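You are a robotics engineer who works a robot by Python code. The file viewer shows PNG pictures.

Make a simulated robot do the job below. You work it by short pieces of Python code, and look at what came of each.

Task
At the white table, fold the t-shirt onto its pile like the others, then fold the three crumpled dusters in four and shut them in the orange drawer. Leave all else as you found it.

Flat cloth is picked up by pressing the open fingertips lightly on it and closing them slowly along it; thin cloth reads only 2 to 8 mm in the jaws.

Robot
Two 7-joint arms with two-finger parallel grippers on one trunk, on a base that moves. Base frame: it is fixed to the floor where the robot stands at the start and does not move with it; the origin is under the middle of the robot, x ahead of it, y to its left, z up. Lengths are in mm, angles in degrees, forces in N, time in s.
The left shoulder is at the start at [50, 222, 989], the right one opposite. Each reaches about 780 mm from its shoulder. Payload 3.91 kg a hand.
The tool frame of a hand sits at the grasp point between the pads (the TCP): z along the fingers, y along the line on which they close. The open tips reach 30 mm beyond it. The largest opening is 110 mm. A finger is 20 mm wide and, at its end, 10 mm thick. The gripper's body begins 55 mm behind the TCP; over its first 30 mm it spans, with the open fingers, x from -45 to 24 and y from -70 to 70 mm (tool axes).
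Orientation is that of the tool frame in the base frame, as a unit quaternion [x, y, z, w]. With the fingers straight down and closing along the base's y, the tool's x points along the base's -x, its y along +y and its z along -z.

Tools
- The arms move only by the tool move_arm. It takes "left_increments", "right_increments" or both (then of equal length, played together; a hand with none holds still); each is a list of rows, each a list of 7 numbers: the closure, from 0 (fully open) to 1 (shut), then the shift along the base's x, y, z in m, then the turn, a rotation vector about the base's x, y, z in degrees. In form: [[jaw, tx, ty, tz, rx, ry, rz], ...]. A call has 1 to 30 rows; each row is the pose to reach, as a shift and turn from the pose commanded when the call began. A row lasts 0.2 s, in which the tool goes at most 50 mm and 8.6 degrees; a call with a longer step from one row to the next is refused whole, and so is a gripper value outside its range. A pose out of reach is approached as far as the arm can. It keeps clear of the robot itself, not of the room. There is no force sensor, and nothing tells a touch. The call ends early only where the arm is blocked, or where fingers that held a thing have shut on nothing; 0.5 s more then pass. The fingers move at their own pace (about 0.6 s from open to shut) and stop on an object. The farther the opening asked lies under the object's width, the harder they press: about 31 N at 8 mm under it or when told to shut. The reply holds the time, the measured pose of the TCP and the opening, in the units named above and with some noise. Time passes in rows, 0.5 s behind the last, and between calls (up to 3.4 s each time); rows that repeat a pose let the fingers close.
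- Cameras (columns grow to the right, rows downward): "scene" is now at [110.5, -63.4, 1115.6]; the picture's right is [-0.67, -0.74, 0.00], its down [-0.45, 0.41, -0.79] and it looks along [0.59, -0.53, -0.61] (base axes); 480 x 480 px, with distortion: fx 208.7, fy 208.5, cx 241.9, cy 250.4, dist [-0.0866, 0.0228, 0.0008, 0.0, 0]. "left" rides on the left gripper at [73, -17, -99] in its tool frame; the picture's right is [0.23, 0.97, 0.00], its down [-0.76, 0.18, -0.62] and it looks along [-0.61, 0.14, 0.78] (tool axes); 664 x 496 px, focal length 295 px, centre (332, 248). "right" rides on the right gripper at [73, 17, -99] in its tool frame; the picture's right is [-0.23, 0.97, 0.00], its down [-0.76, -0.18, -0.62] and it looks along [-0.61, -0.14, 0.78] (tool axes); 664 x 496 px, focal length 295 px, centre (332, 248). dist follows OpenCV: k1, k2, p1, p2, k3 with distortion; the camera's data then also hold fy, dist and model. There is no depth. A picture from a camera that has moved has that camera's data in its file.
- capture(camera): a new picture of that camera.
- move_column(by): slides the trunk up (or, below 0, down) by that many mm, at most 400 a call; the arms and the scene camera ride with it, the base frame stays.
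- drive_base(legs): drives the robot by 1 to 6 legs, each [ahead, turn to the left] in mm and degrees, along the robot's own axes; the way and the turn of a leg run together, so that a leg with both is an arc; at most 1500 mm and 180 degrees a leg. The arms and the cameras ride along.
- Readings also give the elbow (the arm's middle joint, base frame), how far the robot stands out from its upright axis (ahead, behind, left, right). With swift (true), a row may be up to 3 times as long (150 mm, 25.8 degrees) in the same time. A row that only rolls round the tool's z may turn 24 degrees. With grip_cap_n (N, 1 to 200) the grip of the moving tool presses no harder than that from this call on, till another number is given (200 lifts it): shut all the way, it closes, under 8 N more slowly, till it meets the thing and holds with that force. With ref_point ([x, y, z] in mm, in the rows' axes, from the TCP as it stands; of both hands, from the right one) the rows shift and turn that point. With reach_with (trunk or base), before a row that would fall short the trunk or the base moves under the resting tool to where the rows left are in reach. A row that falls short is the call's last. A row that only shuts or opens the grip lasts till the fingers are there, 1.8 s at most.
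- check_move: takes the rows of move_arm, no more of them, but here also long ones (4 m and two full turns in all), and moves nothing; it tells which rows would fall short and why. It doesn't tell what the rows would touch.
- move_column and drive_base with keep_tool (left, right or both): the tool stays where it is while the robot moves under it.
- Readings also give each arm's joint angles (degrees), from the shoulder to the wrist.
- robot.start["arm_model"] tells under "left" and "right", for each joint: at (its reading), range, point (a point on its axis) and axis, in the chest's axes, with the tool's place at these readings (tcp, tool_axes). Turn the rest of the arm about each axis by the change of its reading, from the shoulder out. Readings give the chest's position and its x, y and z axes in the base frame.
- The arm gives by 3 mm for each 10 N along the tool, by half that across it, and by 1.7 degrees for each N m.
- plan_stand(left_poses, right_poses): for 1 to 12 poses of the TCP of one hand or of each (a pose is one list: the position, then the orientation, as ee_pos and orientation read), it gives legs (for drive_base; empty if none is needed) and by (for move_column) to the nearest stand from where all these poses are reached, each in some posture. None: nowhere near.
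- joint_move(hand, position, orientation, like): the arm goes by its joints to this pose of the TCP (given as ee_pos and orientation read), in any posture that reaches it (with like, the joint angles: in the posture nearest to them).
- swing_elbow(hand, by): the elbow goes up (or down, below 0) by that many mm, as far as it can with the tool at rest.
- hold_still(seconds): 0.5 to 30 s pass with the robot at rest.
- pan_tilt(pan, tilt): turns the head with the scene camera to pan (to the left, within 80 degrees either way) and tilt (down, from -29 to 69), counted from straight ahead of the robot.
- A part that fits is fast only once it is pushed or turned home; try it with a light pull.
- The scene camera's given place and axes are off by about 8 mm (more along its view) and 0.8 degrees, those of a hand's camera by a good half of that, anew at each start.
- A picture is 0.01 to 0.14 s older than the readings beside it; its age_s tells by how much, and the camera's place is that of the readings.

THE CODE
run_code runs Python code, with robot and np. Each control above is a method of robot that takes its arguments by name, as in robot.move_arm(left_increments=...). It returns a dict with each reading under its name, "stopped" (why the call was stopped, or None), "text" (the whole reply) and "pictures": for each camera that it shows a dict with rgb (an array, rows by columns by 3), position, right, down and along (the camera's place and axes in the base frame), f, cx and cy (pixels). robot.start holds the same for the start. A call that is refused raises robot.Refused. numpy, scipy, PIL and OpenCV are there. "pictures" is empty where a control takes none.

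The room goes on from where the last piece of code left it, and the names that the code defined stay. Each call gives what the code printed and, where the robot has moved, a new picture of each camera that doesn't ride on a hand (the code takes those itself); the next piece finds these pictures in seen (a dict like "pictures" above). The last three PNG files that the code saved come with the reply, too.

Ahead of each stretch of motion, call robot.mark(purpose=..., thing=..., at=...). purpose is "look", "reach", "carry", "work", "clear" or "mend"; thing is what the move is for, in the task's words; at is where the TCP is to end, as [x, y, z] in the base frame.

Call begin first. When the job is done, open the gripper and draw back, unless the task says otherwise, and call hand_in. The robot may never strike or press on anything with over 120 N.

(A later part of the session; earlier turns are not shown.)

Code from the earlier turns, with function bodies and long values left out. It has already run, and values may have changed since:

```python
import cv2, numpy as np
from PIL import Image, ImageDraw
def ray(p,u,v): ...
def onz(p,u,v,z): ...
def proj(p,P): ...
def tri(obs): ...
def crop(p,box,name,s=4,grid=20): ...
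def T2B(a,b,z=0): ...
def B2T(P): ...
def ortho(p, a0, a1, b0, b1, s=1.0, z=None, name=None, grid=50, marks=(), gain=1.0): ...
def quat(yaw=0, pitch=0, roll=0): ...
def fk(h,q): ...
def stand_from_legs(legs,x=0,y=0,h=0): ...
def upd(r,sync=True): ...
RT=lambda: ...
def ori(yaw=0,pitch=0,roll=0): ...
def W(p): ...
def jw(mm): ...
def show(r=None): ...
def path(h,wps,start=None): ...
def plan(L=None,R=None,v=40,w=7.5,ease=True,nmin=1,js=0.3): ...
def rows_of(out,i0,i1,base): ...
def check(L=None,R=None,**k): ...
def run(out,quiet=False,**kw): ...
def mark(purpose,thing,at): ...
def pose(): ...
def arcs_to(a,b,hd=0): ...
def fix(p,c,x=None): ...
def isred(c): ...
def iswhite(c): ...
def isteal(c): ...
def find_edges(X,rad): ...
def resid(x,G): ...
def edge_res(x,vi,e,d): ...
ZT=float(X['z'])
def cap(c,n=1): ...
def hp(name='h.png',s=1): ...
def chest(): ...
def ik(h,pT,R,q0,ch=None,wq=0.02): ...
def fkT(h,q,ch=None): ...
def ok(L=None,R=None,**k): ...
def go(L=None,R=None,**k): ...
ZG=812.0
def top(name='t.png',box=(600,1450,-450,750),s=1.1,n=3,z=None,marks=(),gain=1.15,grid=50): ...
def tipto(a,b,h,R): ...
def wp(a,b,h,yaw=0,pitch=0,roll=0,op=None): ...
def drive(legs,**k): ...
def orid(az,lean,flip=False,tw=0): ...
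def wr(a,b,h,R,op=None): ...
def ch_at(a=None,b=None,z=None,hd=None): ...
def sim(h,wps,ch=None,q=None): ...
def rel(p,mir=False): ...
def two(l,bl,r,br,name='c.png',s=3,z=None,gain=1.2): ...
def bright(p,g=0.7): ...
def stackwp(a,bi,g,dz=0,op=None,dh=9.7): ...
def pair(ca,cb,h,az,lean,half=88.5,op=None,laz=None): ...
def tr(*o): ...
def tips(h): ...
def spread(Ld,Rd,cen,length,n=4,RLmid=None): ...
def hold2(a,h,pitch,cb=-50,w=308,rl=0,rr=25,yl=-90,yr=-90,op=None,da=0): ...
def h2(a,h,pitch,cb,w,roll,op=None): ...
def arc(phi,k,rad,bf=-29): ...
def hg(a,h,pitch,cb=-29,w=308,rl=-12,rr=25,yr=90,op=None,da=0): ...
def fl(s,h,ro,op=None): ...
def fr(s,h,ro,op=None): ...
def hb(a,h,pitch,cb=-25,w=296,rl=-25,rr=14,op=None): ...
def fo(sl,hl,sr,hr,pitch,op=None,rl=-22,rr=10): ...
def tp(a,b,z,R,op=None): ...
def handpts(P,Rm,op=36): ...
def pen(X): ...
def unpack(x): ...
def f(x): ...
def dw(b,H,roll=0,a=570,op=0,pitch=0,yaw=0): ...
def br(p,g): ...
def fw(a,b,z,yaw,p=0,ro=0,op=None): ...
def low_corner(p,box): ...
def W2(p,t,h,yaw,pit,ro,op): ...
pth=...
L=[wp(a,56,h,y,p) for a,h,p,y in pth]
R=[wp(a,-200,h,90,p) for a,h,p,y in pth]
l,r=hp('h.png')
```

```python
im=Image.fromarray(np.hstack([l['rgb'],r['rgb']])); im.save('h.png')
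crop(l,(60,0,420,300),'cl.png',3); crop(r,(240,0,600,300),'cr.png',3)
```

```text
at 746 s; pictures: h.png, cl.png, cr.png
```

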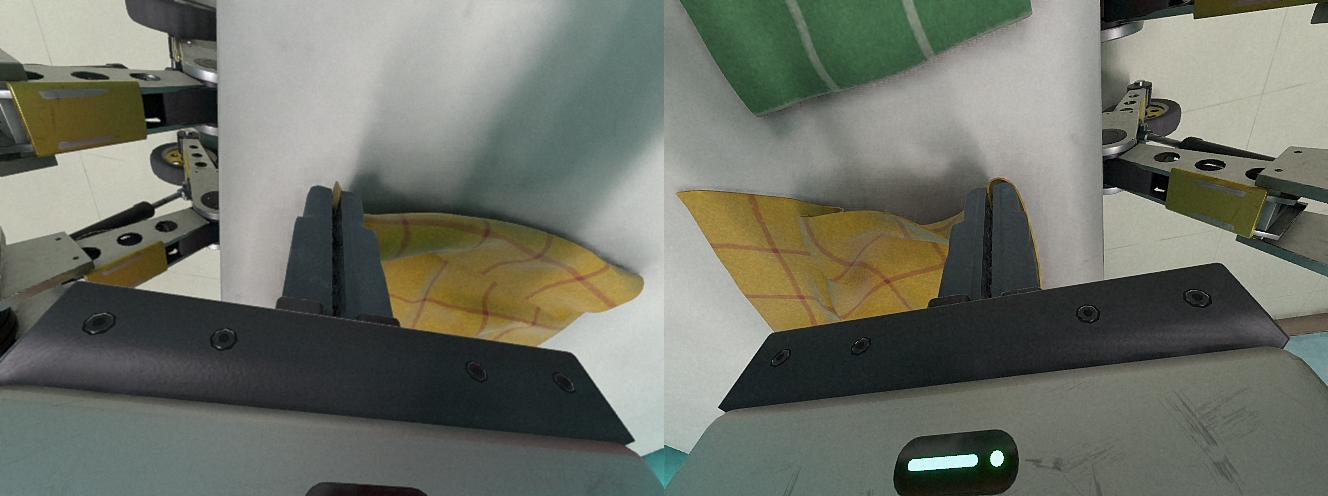

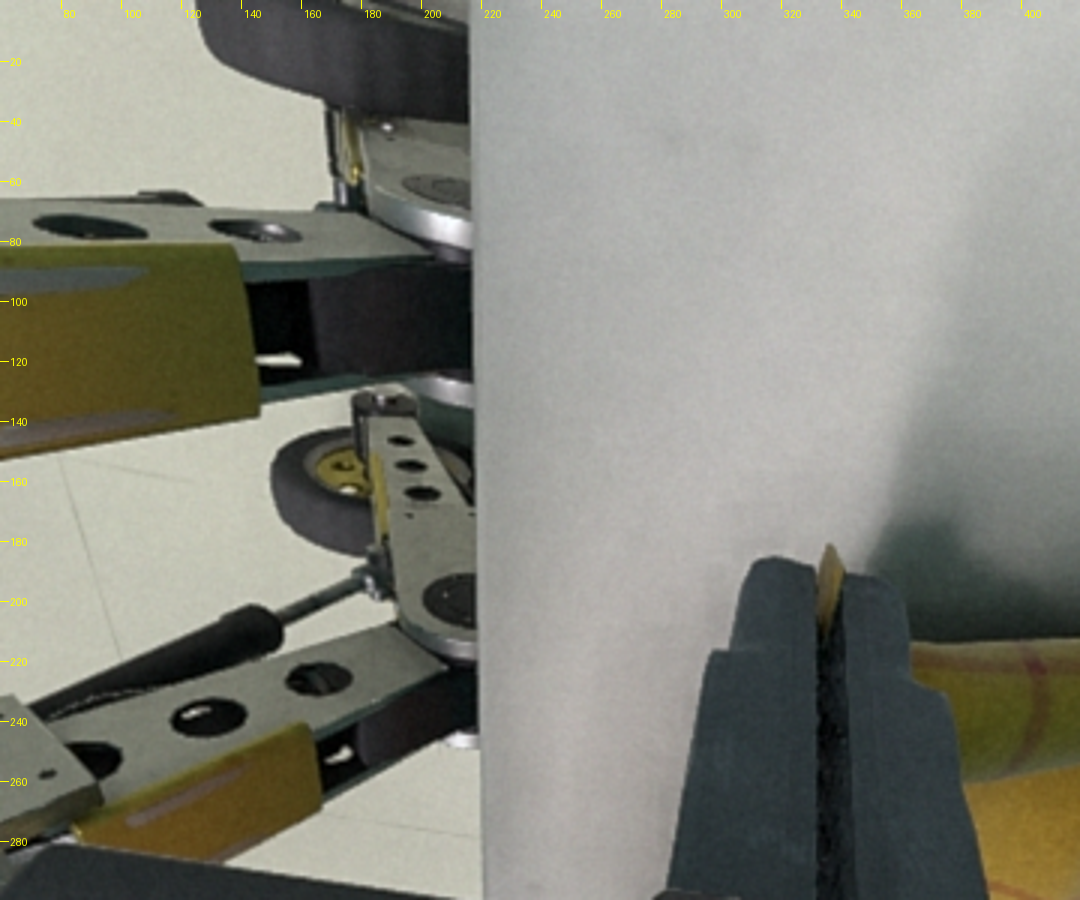

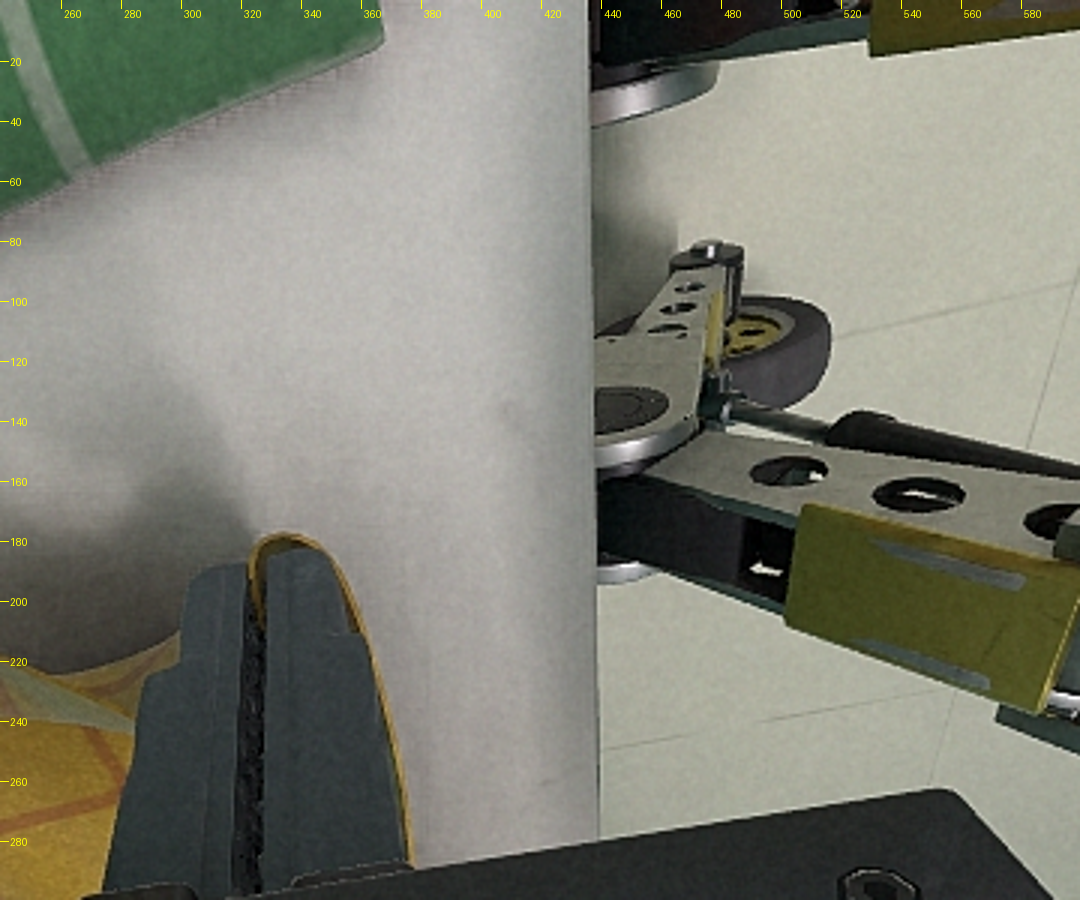

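```python
L=[wp(720,56,14,-90,-2),wp(716,58,12,-90,-2,0,32)]
R=[wp(720,-200,14,90,-2),wp(716,-202,12,90,-2,0,32)]
mark('work','yellow duster',[716,58,824])
go(L,R,v=22,js=0.15,quiet=True)
mark('clear','yellow duster',[760,90,920])
L=[wp(714,75,30,-90,-2,0,34),wp(740,100,110,-90,0,0,34)]
R=[wp(714,-215,30,90,-2,0,34),wp(740,-245,110,90,0,0,34)]
go(L,R,v=35)
l,r=hp('h.png')
p=top(box=(650,1150,-450,250),s=1.3)
```

```text
left T [739.2  99.8 922.9] err [-0.8 -0.2  0.9] z [-0.01 -0.   -1.  ] y [ 1.    0.   -0.01] w 34.7 q [113, 67, -114, 135, 94, -82, -24] elb [ 607.  353. 1153.]
right T [ 739.1 -245.5  922.4] err [-0.9 -0.5  0.4] z [-0.  0. -1.] y [-1. -0.  0.] w 35.1 q [93, 40, -93, 130, 92, -88, 0] elb [ 719. -535. 1122.]
chest [ 429.4 -135.1 1108.7] hd -0.2 t 749.3 stopped None
at 749 s; pictures: scene, h.png, t.png
```

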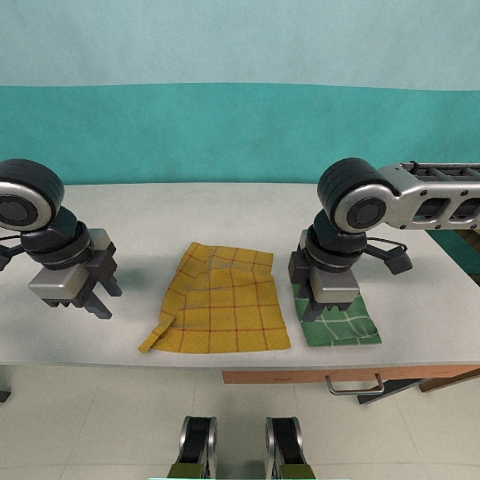

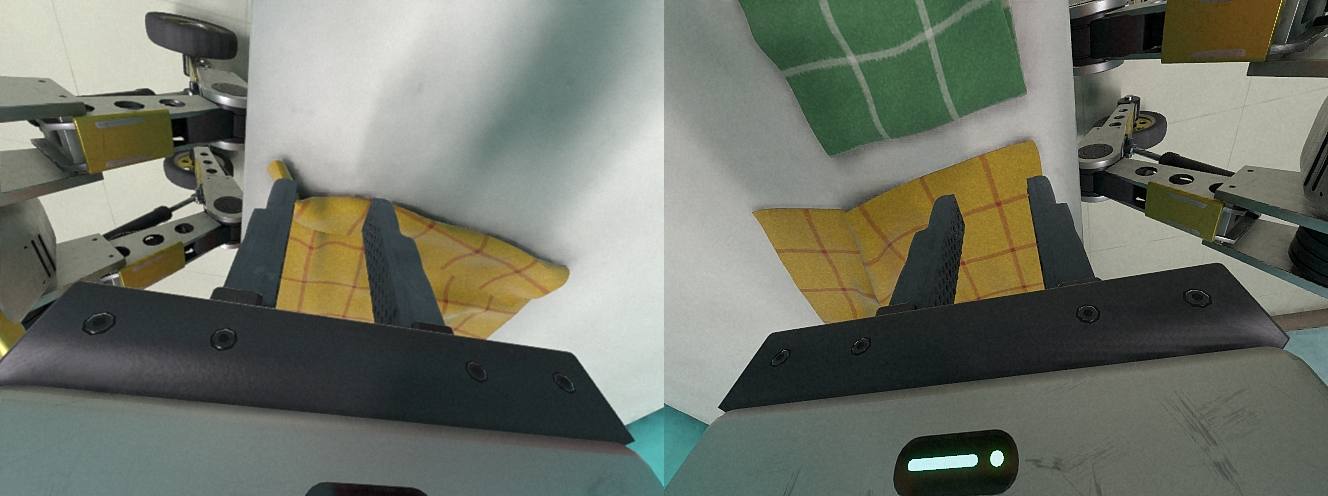

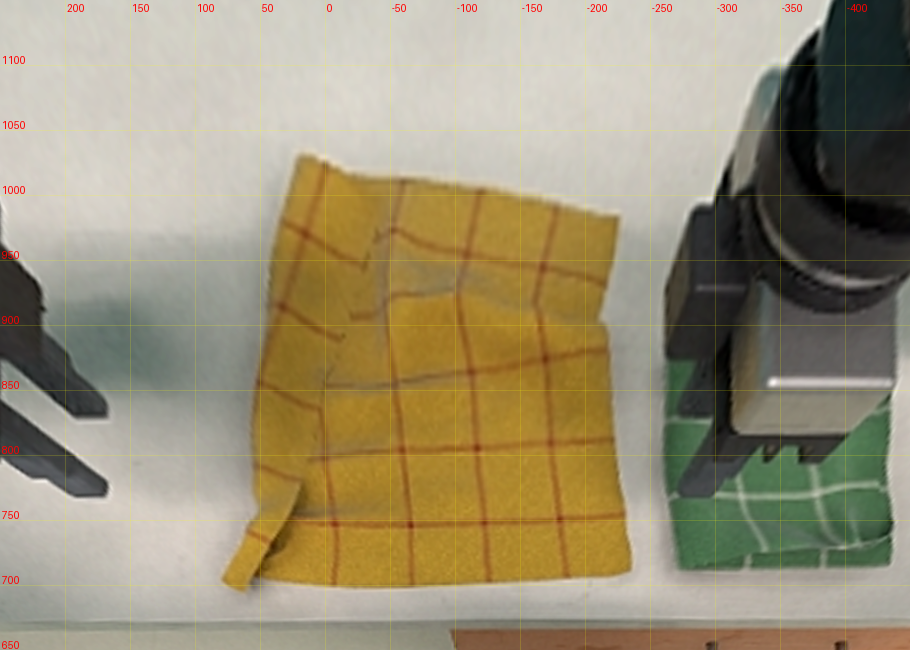

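```python
import linecache
ks=[k for k in linecache.cache.keys() if not k.endswith('.py')]
print(len(ks),ks[:3],ks[-3:])
r=cap('right',3)
ortho(r,680,1020,-290,-130,3,name='c.png',grid=20,gain=1.1)
```

```text
290 ['code0', 'code1', 'code2'] ['code287', 'code288', 'code289']
at 749 s; pictures: c.png
```

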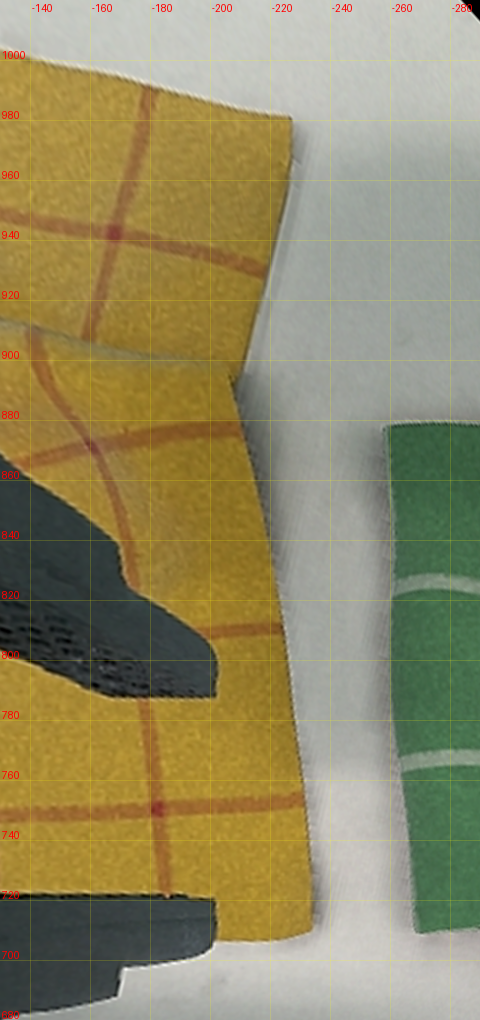

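```python
def edgepose(e,n,t,h,yaw,pit,ro,op): return wp(e[0]+t*n[0],e[1]+t*n[1],h,yaw,pit,ro,op)
eF=np.array([969.3,-224.4]); nF=np.array([0.216,0.976])
eN=np.array([719.5,-233.5]); nN=np.array([-0.06,0.998])
La=[wp(860,40,105,-120,3,0,32),wp(950,-130,65,-165,6,0,30),edgepose(eF,nF,7,28,-192.5,6,1.5,30)]
Ra=[wp(735,-243,100,62,0,0,32),wp(724,-232,65,28,0,1,30),edgepose(eN,nN,7,28,3.5,0,1.5,30)]
def hang(mid,h,ang,sep,pit):
    d=np.array([np.cos(np.radians(ang)),np.sin(np.radians(ang))])*sep/2
    l_=np.array(mid)+d; r_=np.array(mid)-d
    return wp(l_[0],l_[1],h,-180+ang,pit,0,0),wp(r_[0],r_[1],h,ang,pit,0,0)
H=[hang((850,-175),120,15,258,8),hang((872,-125),230,42,262,15),hang((905,-90),315,72,266,24),hang((945,-75),345,90,268,31)]
Lp=[edgepose(eF,nF,7,-4,-192.5,6,1.5,30),edgepose(eF,nF,21,-3.2,-192.5,6,4,0)]
Rp=[edgepose(eN,nN,7,-4,3.5,0,1.5,30),edgepose(eN,nN,21,-3.2,3.5,0,4,0)]
sim('left',La+Lp+[x[0] for x in H]); sim('right',Ra+Rp+[x[1] for x in H])
try: ok(La+Lp+[x[0] for x in H],Ra+Rp+[x[1] for x in H]); print('ok')
except Exception as e: print(e)
```

```text
left [858.  40. 917.] [ 106   44 -110  109   95  -77  -57] err 0.0 elb [ 700.  281. 1164.] wr [ 848.   40. 1107.]
left [ 947. -130.  877.] [  95    8 -107   72   94  -74 -102] err 0.0 elb [ 777.  109. 1129.] wr [ 927. -130. 1066.]
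left [ 968. -218.  840.] [  87  -15 -107   38   95  -75 -138] err 0.0 elb [ 761.  -11. 1086.] wr [ 948. -223. 1029.]
left [ 968. -218.  808.] [  83  -17 -108   33   93  -73 -140] err 0.0 elb [ 756.  -19. 1066.] wr [ 948. -223.  997.]
left [ 971. -206.  809.] [  83  -17 -109   33   93  -74 -140] err 0.0 elb [ 756.  -18. 1068.] wr [ 951. -219.  997.]
left [ 970. -142.  932.] [  99    5 -104   64   97  -78 -106] err 0.0 elb [ 775.   91. 1152.] wr [ 944. -141. 1120.]
left [ 962.  -37. 1041.] [ 113   25 -101   83   98  -83  -81] err 0.0 elb [ 739.  193. 1212.] wr [ 912.  -37. 1225.]
left [ 934.   36. 1124.] [124  40 -99  95  97 -86 -53] err 0.0 elb [ 684.  261. 1240.] wr [ 857.   37. 1298.]
left [ 930.   59. 1153.] [127  45 -99 100  93 -85 -35] err 0.0 elb [ 663.  281. 1242.] wr [ 832.   59. 1316.]
right [ 735. -243.  912.] [ 92  39 -94 131  90 -87  29] err 0.0 elb [ 721. -531. 1117.] wr [ 735. -243. 1102.]
right [ 724. -233.  877.] [ 86  37 -96 132  82 -85  66] err 0.0 elb [ 726. -523. 1091.] wr [ 724. -236. 1067.]
right [ 719. -227.  840.] [ 80  36 -98 130  75 -83  92] err 0.0 elb [ 725. -519. 1062.] wr [ 719. -232. 1030.]
right [ 719. -227.  808.] [  76   36 -101  128   69  -80   91] err 0.0 elb [ 723. -517. 1045.] wr [ 719. -232.  998.]
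right [ 718. -215.  809.] [  76   35 -101  128   69  -79   92] err 0.0 elb [ 724. -513. 1042.] wr [ 718. -228.  998.]
right [ 721. -208.  932.] [ 92  31 -89 135  85 -92  89] err 0.0 elb [ 744. -493. 1119.] wr [ 695. -208. 1120.]
right [ 767. -213. 1041.] [ 103   31  -78  126   96 -100   53] err 0.0 elb [ 734. -496. 1174.] wr [ 718. -213. 1225.]
right [ 852. -216. 1124.] [ 111   29  -76  108   91 -103    6] err 0.0 elb [ 729. -487. 1208.] wr [ 774. -216. 1298.]
right [ 930. -209. 1153.] [113  24 -80  92  83 -97 -24] err 0.0 elb [ 735. -463. 1219.] wr [ 832. -209. 1316.]
ok
at 749 s; pictures: scene
```

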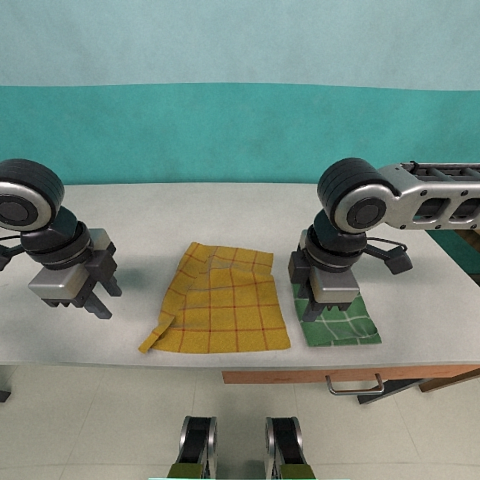

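```python
mark('reach','yellow duster',[971,-218,ZG+28])
go(La,Ra,v=[38,36,28],w=8)
l=cap('left',3); r=cap('right',3)
two(l,(920,1030,-270,-160),r,(670,780,-280,-170),s=6,z=ZT+1,gain=1.3)
l2,r2=hp()
```

```text
left T [ 966.3 -218.2  840.7] err [-1.4  0.2  0.9] z [ 0.11  0.02 -0.99] y [-0.22 -0.98 -0.05] w 32.0 q [86, -15, -106, 39, 94, -75, -138] elb [ 762.   -7. 1087.]
right T [ 718.1 -227.1  839.9] err [-1.   0.2 -0.1] z [-0.    0.03 -1.  ] y [-0.06  1.    0.03] w 28.9 q [81, 36, -99, 130, 75, -82, 92] elb [ 726. -518. 1067.]
chest [ 429.5 -135.1 1110.2] hd -0.2 t 752.7 stopped None
at 753 s; pictures: scene, b.png, c.png, h.png
```

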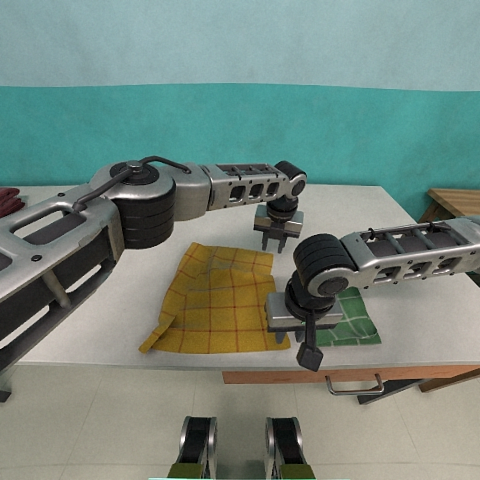

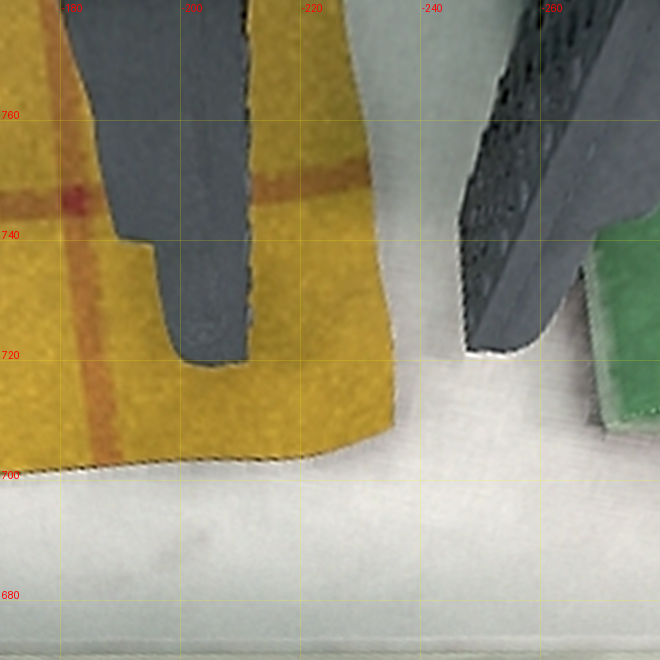

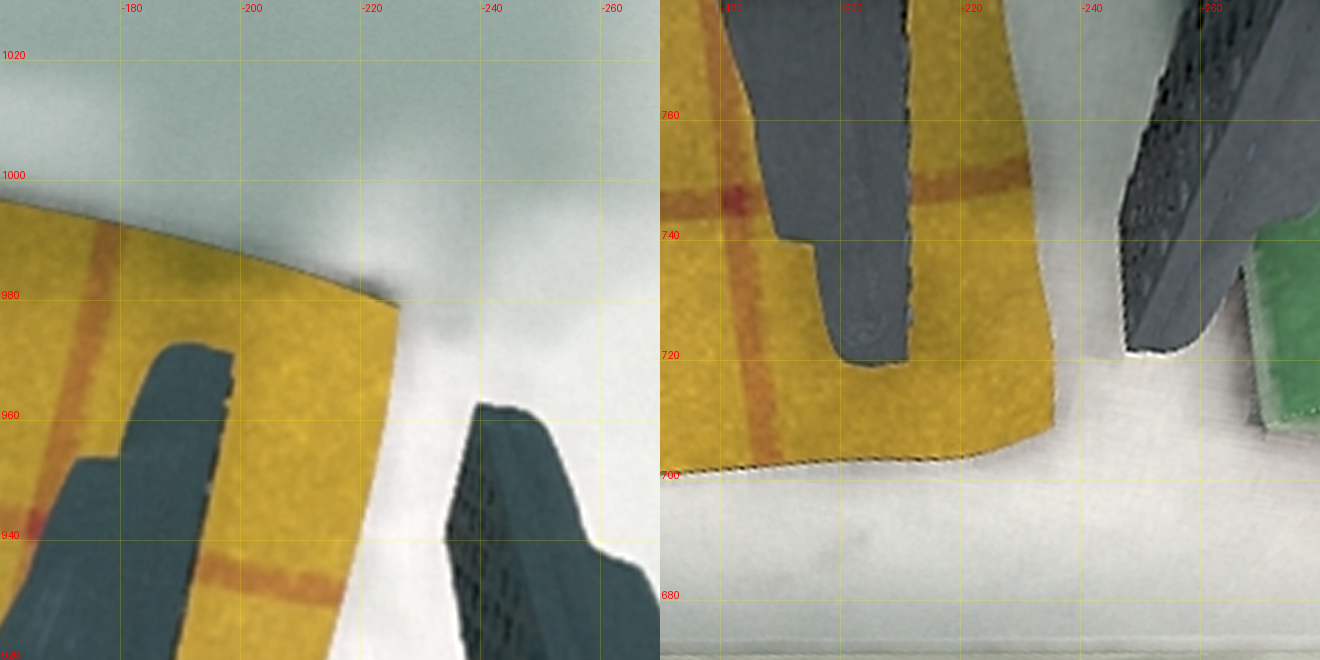

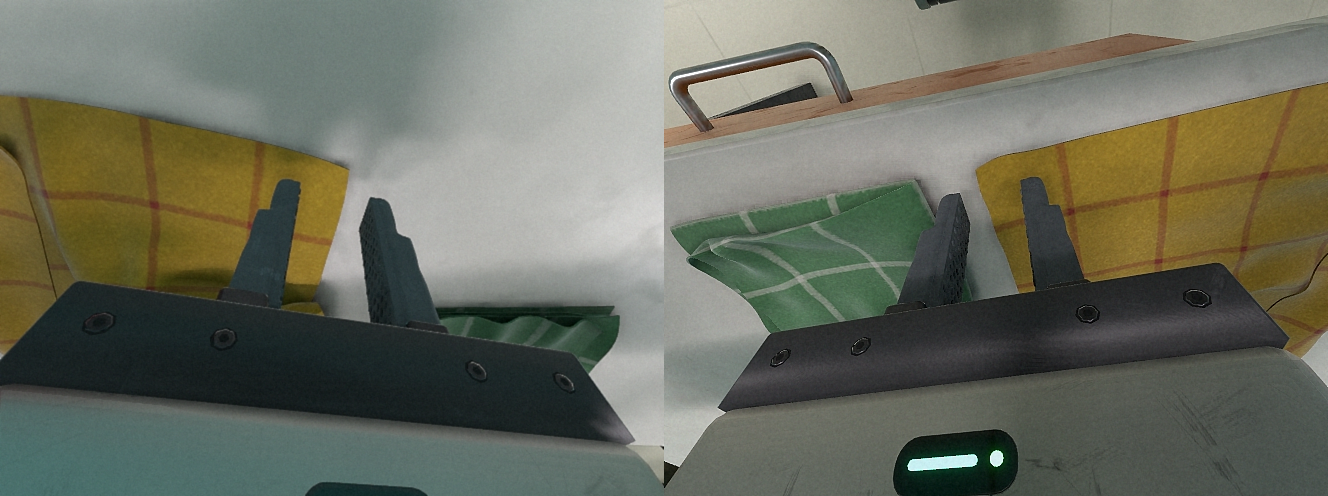

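```python
eF=np.array([969.5,-225]); eN=np.array([717.5,-235])
mark('reach','yellow duster',[971,-218,ZG-4])
go([edgepose(eF,nF,7,8,-192.5,6,1.5,30),edgepose(eF,nF,7,-4,-192.5,6,1.5,30)],[edgepose(eN,nN,7,8,3.5,0,1.5,30),edgepose(eN,nN,7,-4,3.5,0,1.5,30)],v=[15,10],ease=False,quiet=True)
mark('work','yellow duster',[974,-204,ZG-3])
rr=go([edgepose(eF,nF,15,-3.9,-192.5,6,2.7,15),edgepose(eF,nF,22,-3.2,-192.5,6,4.5,0)],[edgepose(eN,nN,14.3,-3.9,3.5,0,2.7,15),edgepose(eN,nN,20.5,-3.2,3.5,0,4.5,0)],js=0.055,ease=False)
if rr['left_width']>1 and rr['right_width']>1:
    go([edgepose(eF,nF,25,25,-190,6,3,0)],[edgepose(eN,nN,23,25,3.5,1,3,0)],v=14,ease=False)
l=cap('left',2); r=cap('right',2)
crop(br(l,1.5),(170,110,430,330),'a.png',4); crop(br(r,1.5),(250,110,510,330),'b.png',4)
```

```text
left T [ 970.2 -207.3  811.8] err [-0.9 -1.4  3.3] z [ 0.1   0.07 -0.99] y [-0.21 -0.97 -0.09] w 2.0 q [82, -17, -107, 33, 91, -75, -141] elb [ 755.  -20. 1067.]
right T [ 715.5 -217.2  811.2] err [-0.8 -0.3  2.5] z [ 0.01  0.07 -1.  ] y [-0.06  1.    0.07] w 2.0 q [77, 36, -102, 129, 69, -77, 92] elb [ 724. -516. 1049.]
chest [ 428.8 -135.3 1109.6] hd -0.2 t 755.0 stopped None
left T [ 970.9 -201.9  837.9] err [-0.9  0.3  1.1] z [ 0.1   0.05 -0.99] y [-0.17 -0.98 -0.07] w 2.0 q [87, -13, -108, 40, 95, -76, -136] elb [ 764.   -1. 1089.]
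right T [ 714.6 -214.   836.9] err [-1.  -0.4 -0.1] z [ 0.02  0.06 -1.  ] y [-0.06  1.    0.05] w 2.0 q [80, 34, -100, 131, 72, -81, 95] elb [ 731. -511. 1062.]
chest [ 429.4 -135.2 1109.4] hd -0.2 t 756.1 stopped None
at 756 s; pictures: scene, a.png, b.png
```

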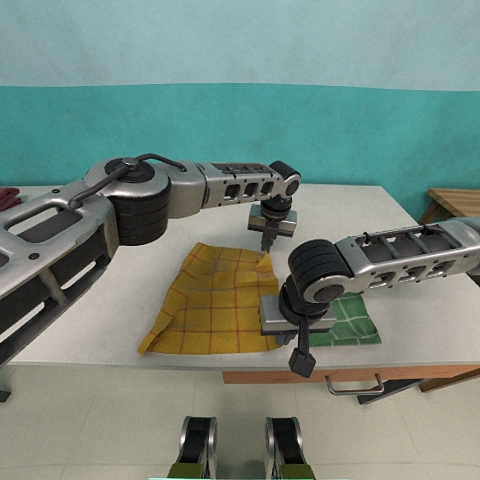

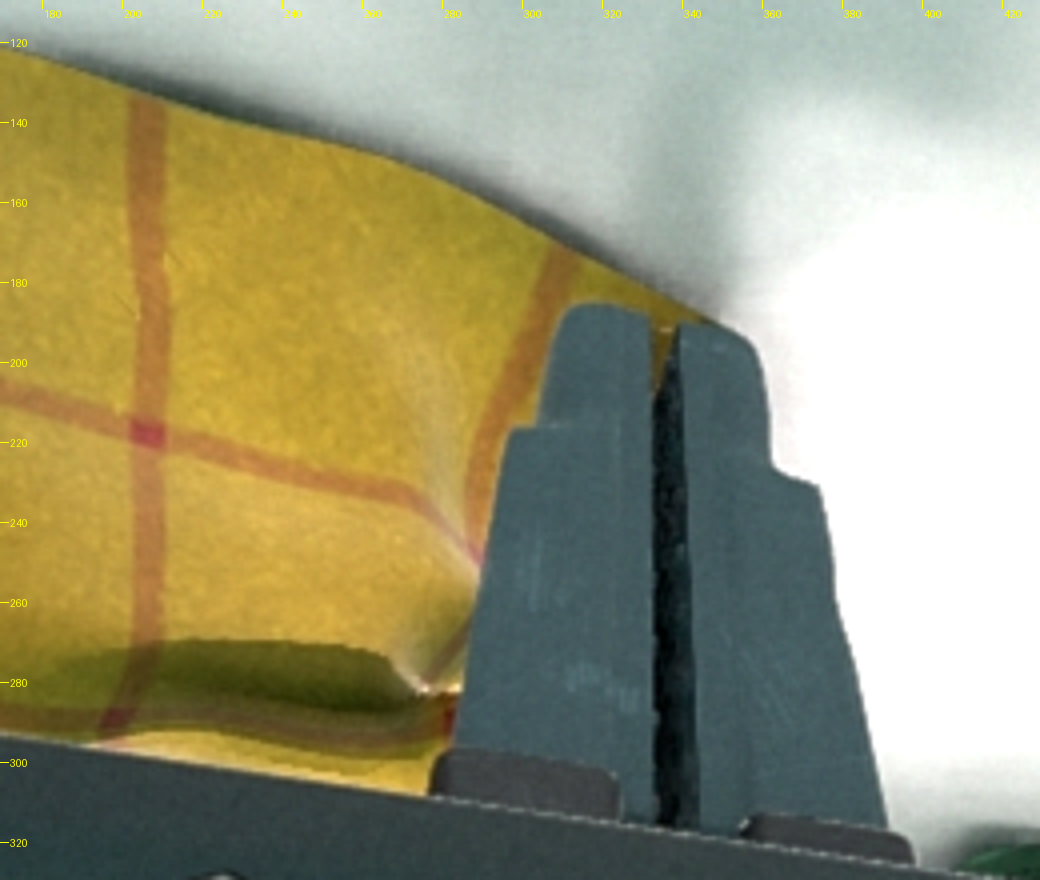

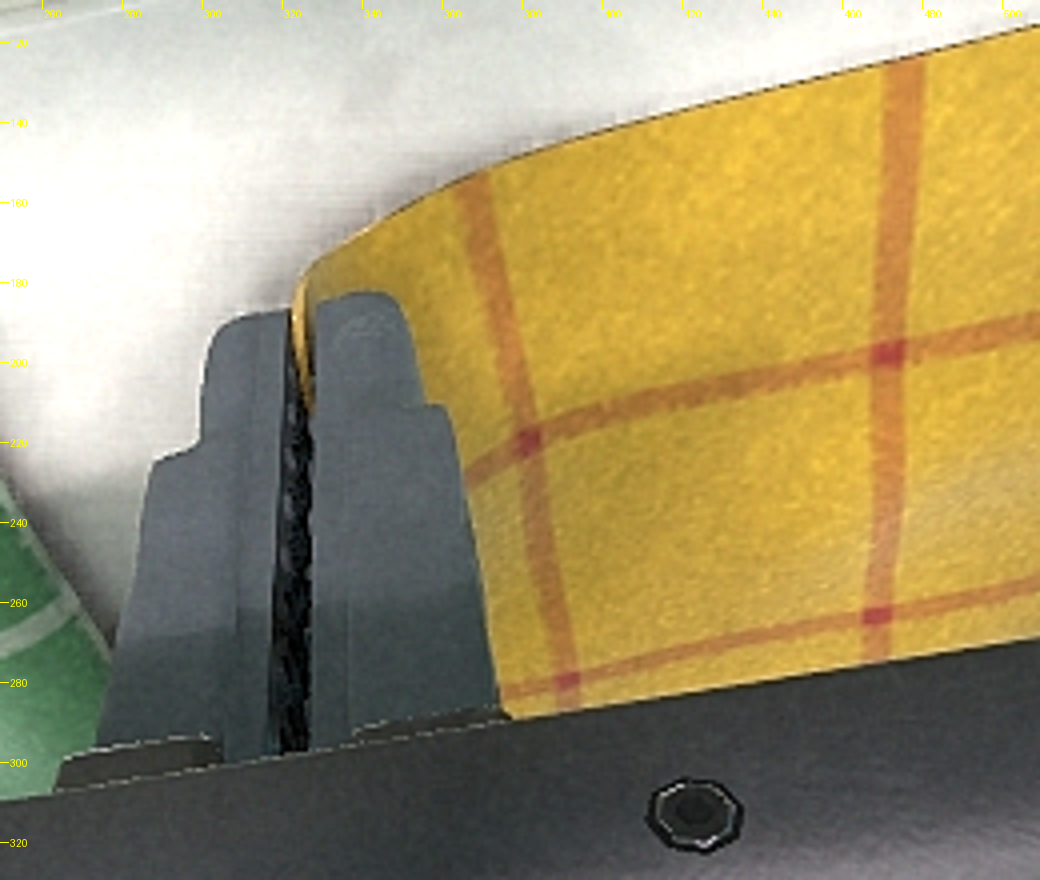

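```python
H=[hang((850,-175),120,14,262,8),hang((872,-125),230,40,267,15),hang((905,-90),315,71,271,24),hang((945,-75),348,90,274,31)]
mark('work','yellow duster',[930,62,ZG+345])
go([x[0] for x in H],[x[1] for x in H],v=[28,32,32,26])
l,r=hp()
sp=cap('scene',5); crop(br(sp,1.3),(80,40,370,330),'s.png',3.5)
```

```text
left T [ 929.    62.5 1156.3] err [-0.6  0.5  0.6] z [ 0.52 -0.   -0.85] y [0.85 0.01 0.52] w 2.0 q [129, 45, -101, 99, 95, -84, -36] elb [ 657.  282. 1248.]
right T [ 929.8 -212.7 1156. ] err [ 0.3 -0.7  0.3] z [ 0.52  0.   -0.86] y [-0.86  0.   -0.52] w 2.0 q [114, 25, -81, 92, 84, -96, -24] elb [ 731. -467. 1225.]
chest [ 429.5 -135.1 1108.8] hd -0.2 t 760.2 stopped None
at 762 s; pictures: scene, h.png, s.png
```

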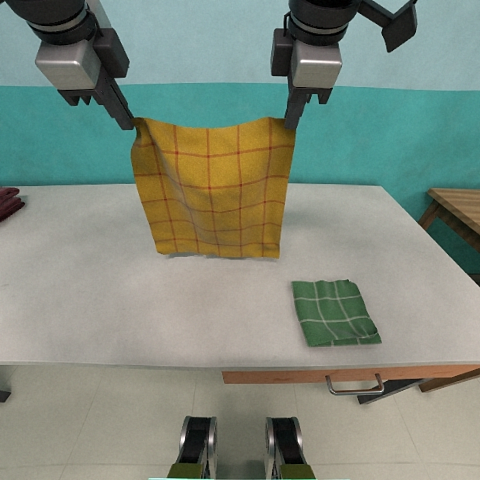

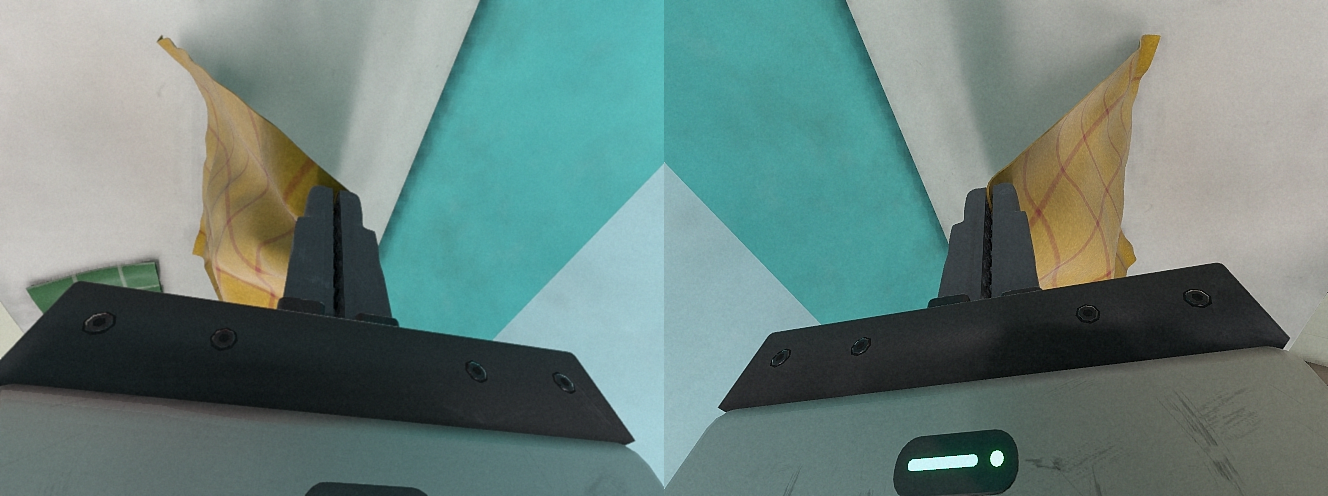

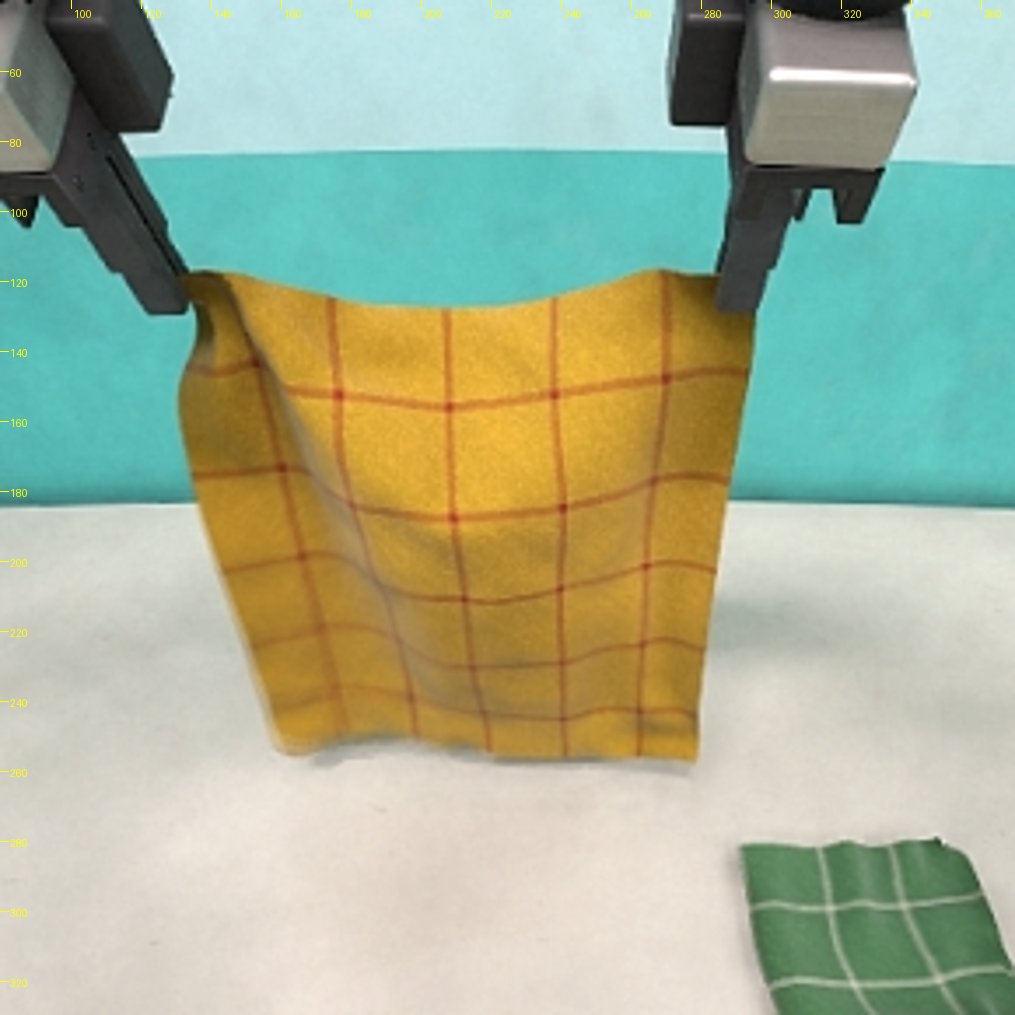

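```python
mark('work','yellow duster',[967,76,ZG+341])
go([wp(985,75,345,-90,36,0,0)],[wp(985,-212,345,90,36,0,0)],v=16)
l=cap('left',2); r=cap('right',2)
crop(br(l,1.4),(120,0,420,330),'a.png',3); crop(br(r,1.4),(260,0,560,330),'b.png',3)
sp=cap('scene',6); crop(br(sp,1.3),(100,80,330,280),'s.png',4.5)
```

```text
left T [ 967.6   75.  1151.7] err [0.3 0.  0.4] z [ 0.59  0.   -0.81] y [ 0.81 -0.01  0.59] w 2.0 q [126, 45, -102, 95, 89, -78, -39] elb [ 665.  281. 1240.]
right T [ 967.3 -212.1 1150.9] err [-0.1 -0.1 -0.4] z [ 0.58  0.   -0.81] y [-0.81  0.   -0.58] w 2.0 q [113, 24, -84, 88, 78, -90, -26] elb [ 736. -460. 1221.]
chest [ 429.5 -135.1 1109.9] hd -0.2 t 763.6 stopped None
at 766 s; pictures: scene, a.png, b.png, s.png
```

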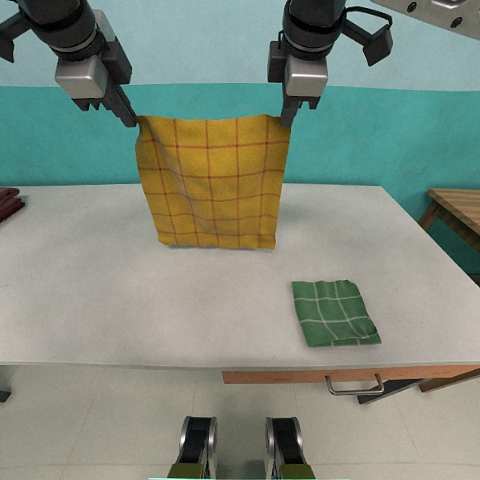

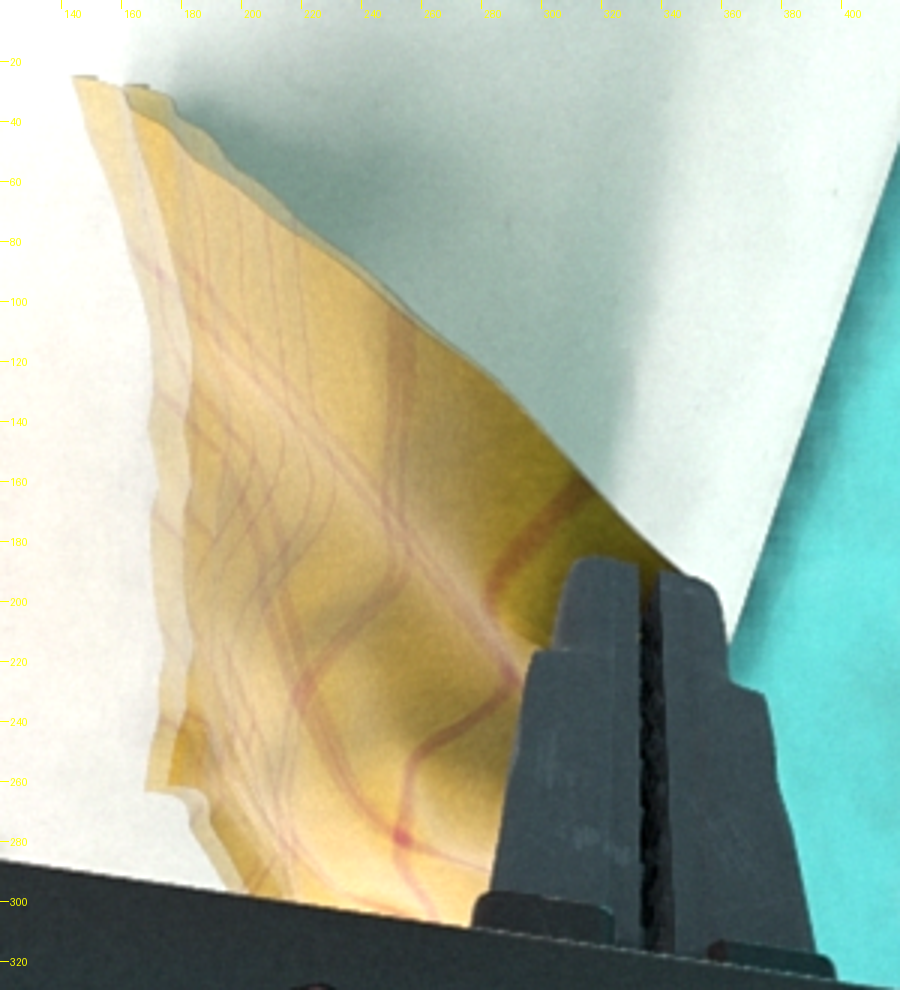

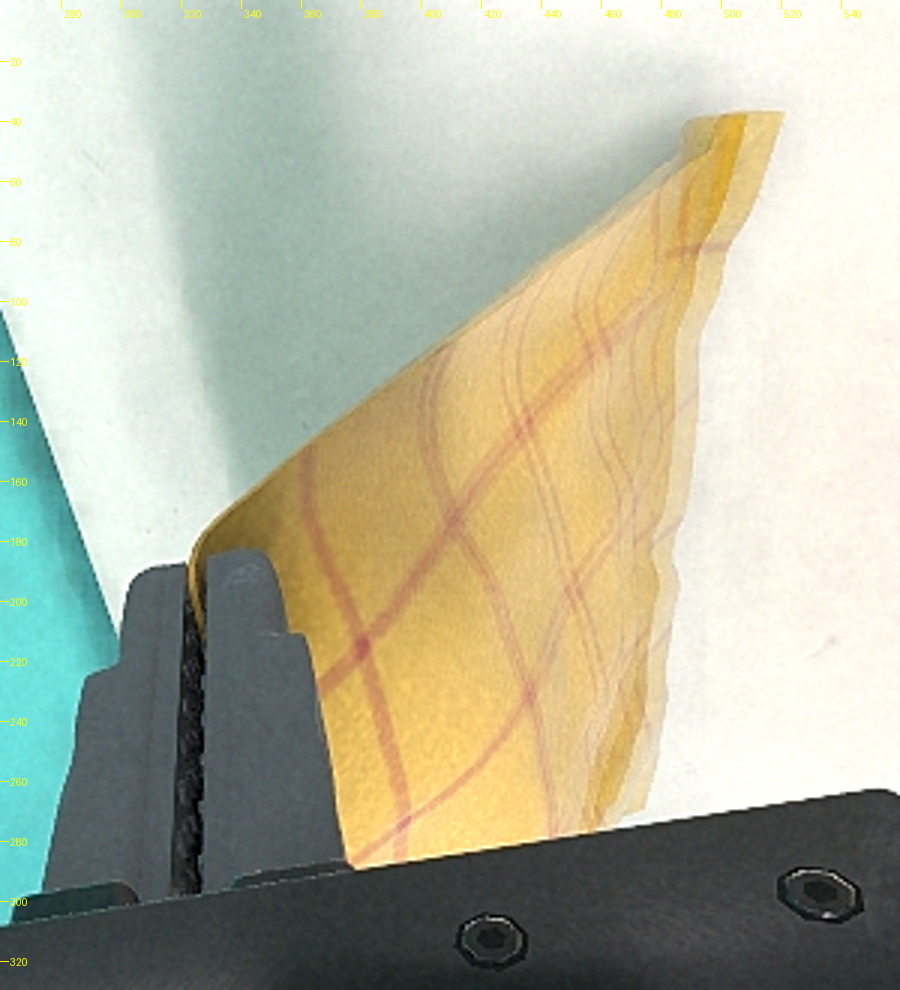

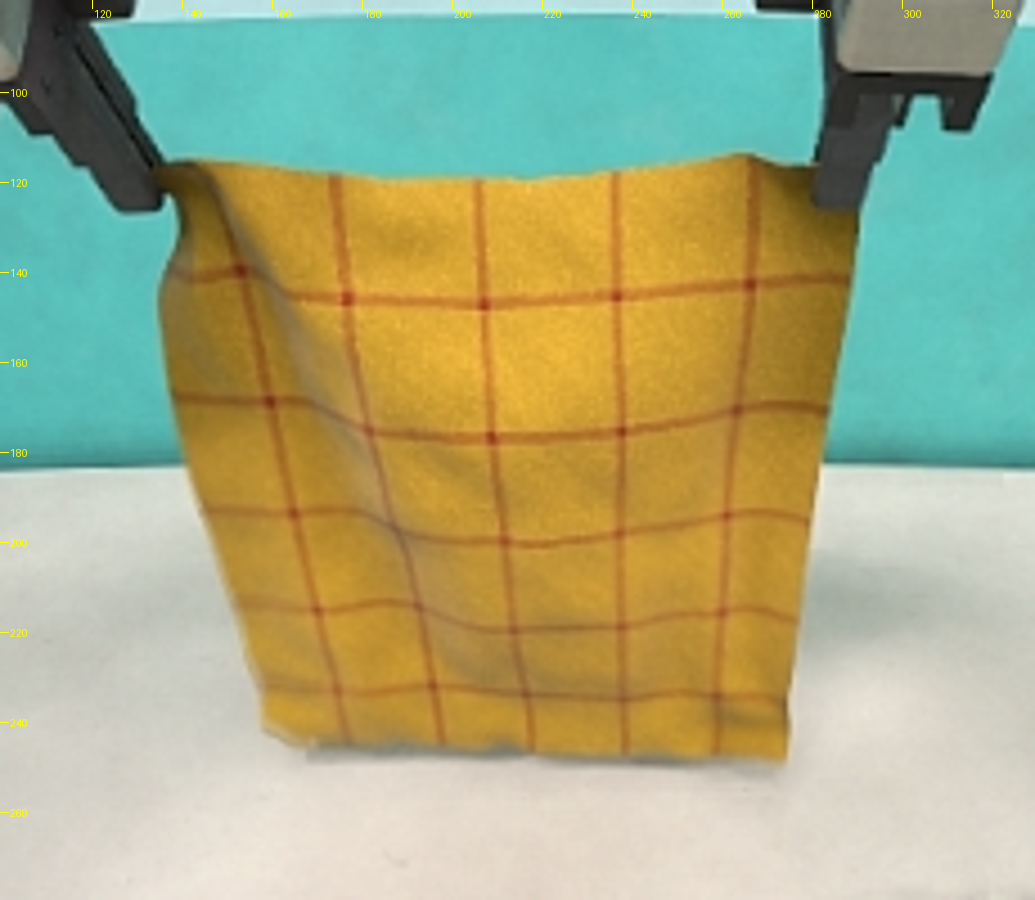

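```python
l=cap('left',1); r=cap('right',1); sp=cap('scene',6)
crop(br(l,1.3),(120,0,260,330),'a.png',3.2); crop(br(r,1.3),(410,0,560,330),'b.png',3.2)
crop(br(sp,1.3),(140,200,300,270),'s.png',7)
```

```text
at 767 s; pictures: a.png, b.png, s.png
```

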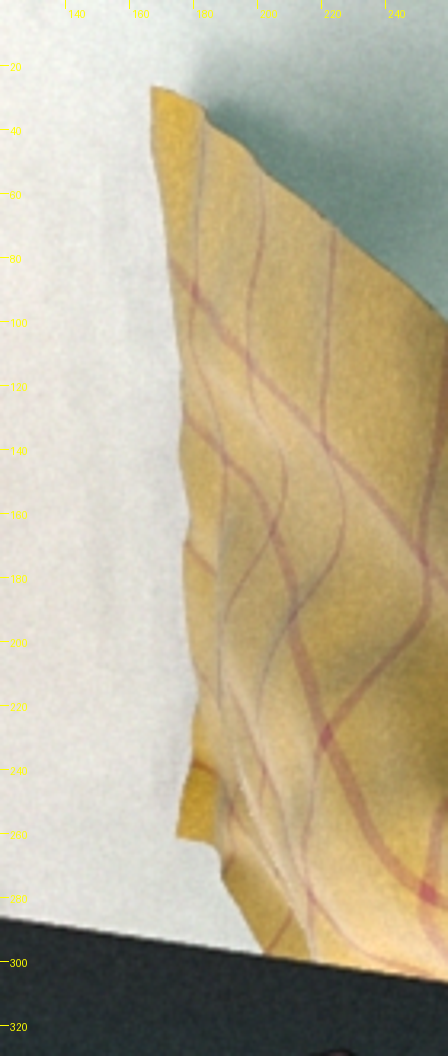

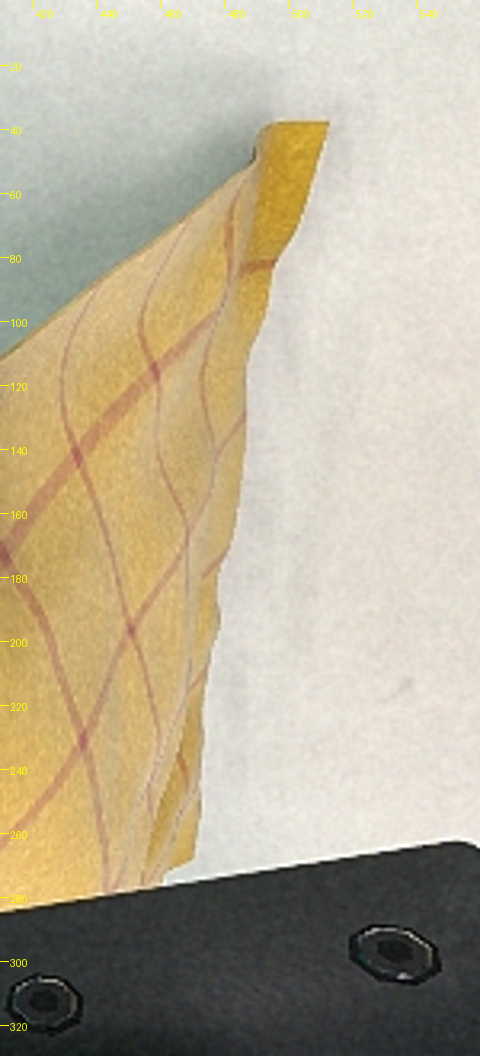

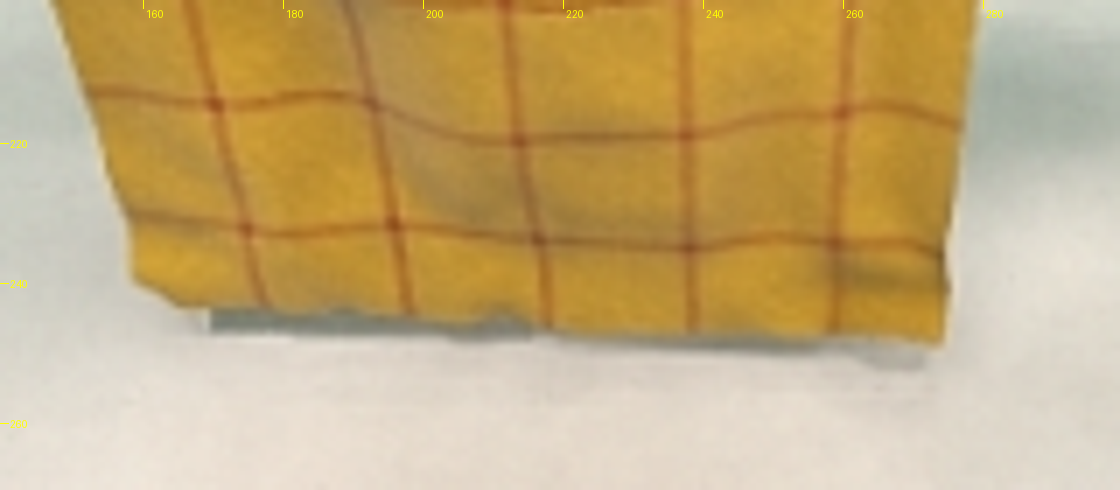

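```python
tr((l,167,27),(sp,158.7,240)); tr((r,509,38),(sp,274,248.5)); tr((l,175,261),(r,509,38)); tr((l,167,27),(r,467,268))
tr((l,181,91),(sp,175,232.3)); tr((r,477,96),(sp,259,234.3))
```

```text
[986. 100.  47.] [[-0.2, -0.2], [0.1, -0.0]]
[ 970. -225.   32.] [[0.3, -0.5], [-0.1, -0.1]]
[ 969. -224.   33.] [[1.0, -0.1], [1.7, -0.3]]
[989. 100.  49.] [[3.6, 0.9], [2.1, 0.2]]
[988.  48.  74.] [[0.2, 0.3], [-0.1, 0.1]]
[ 988. -181.   69.] [[0.4, -0.7], [-0.2, -0.1]]
at 767 s; pictures: none, as the robot has not moved
```

```python
pts=[(968,323,35),(915,303,28),(855,284,21),(795,232,14),(734,172,7)]
Lw=[wp(a,76,h-4,-90,p,0,0) for a,h,p in pts]; Rw=[wp(a,-212,h,90,p,0,0) for a,h,p in pts]
sim('left',Lw[-2:])
mark('work','yellow duster',[734,76,ZG+168])
go(Lw,Rw,v=[16,22,24,24,22])
l,r=hp()
sp=top(box=(640,1000,-300,160),s=2.2,n=4)
```

```text
left [ 788.   76. 1039.] [ 127   60 -105  130  102  -87  -22] err 0.0 elb [ 615.  335. 1205.] wr [ 742.   76. 1223.]
left [730.  76. 980.] [ 123   64 -110  141  100  -84  -16] err 0.0 elb [ 607.  347. 1183.] wr [ 707.   76. 1168.]
left T [729.5  76.4 980.7] err [-0.8  0.4  0.9] z [ 0.13 -0.   -0.99] y [0.99 0.   0.13] w 2.0 q [122, 65, -108, 141, 100, -84, -16] elb [ 607.  347. 1181.]
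right T [ 729.6 -212.2  983.9] err [-0.7 -0.2  0.1] z [ 0.12 -0.   -0.99] y [-0.99  0.01 -0.12] w 2.0 q [101, 32, -86, 132, 96, -93, 10] elb [ 737. -499. 1161.]
chest [ 429.4 -135.  1110.6] hd -0.2 t 770.1 stopped None
at 770 s; pictures: scene, h.png, t.png
```

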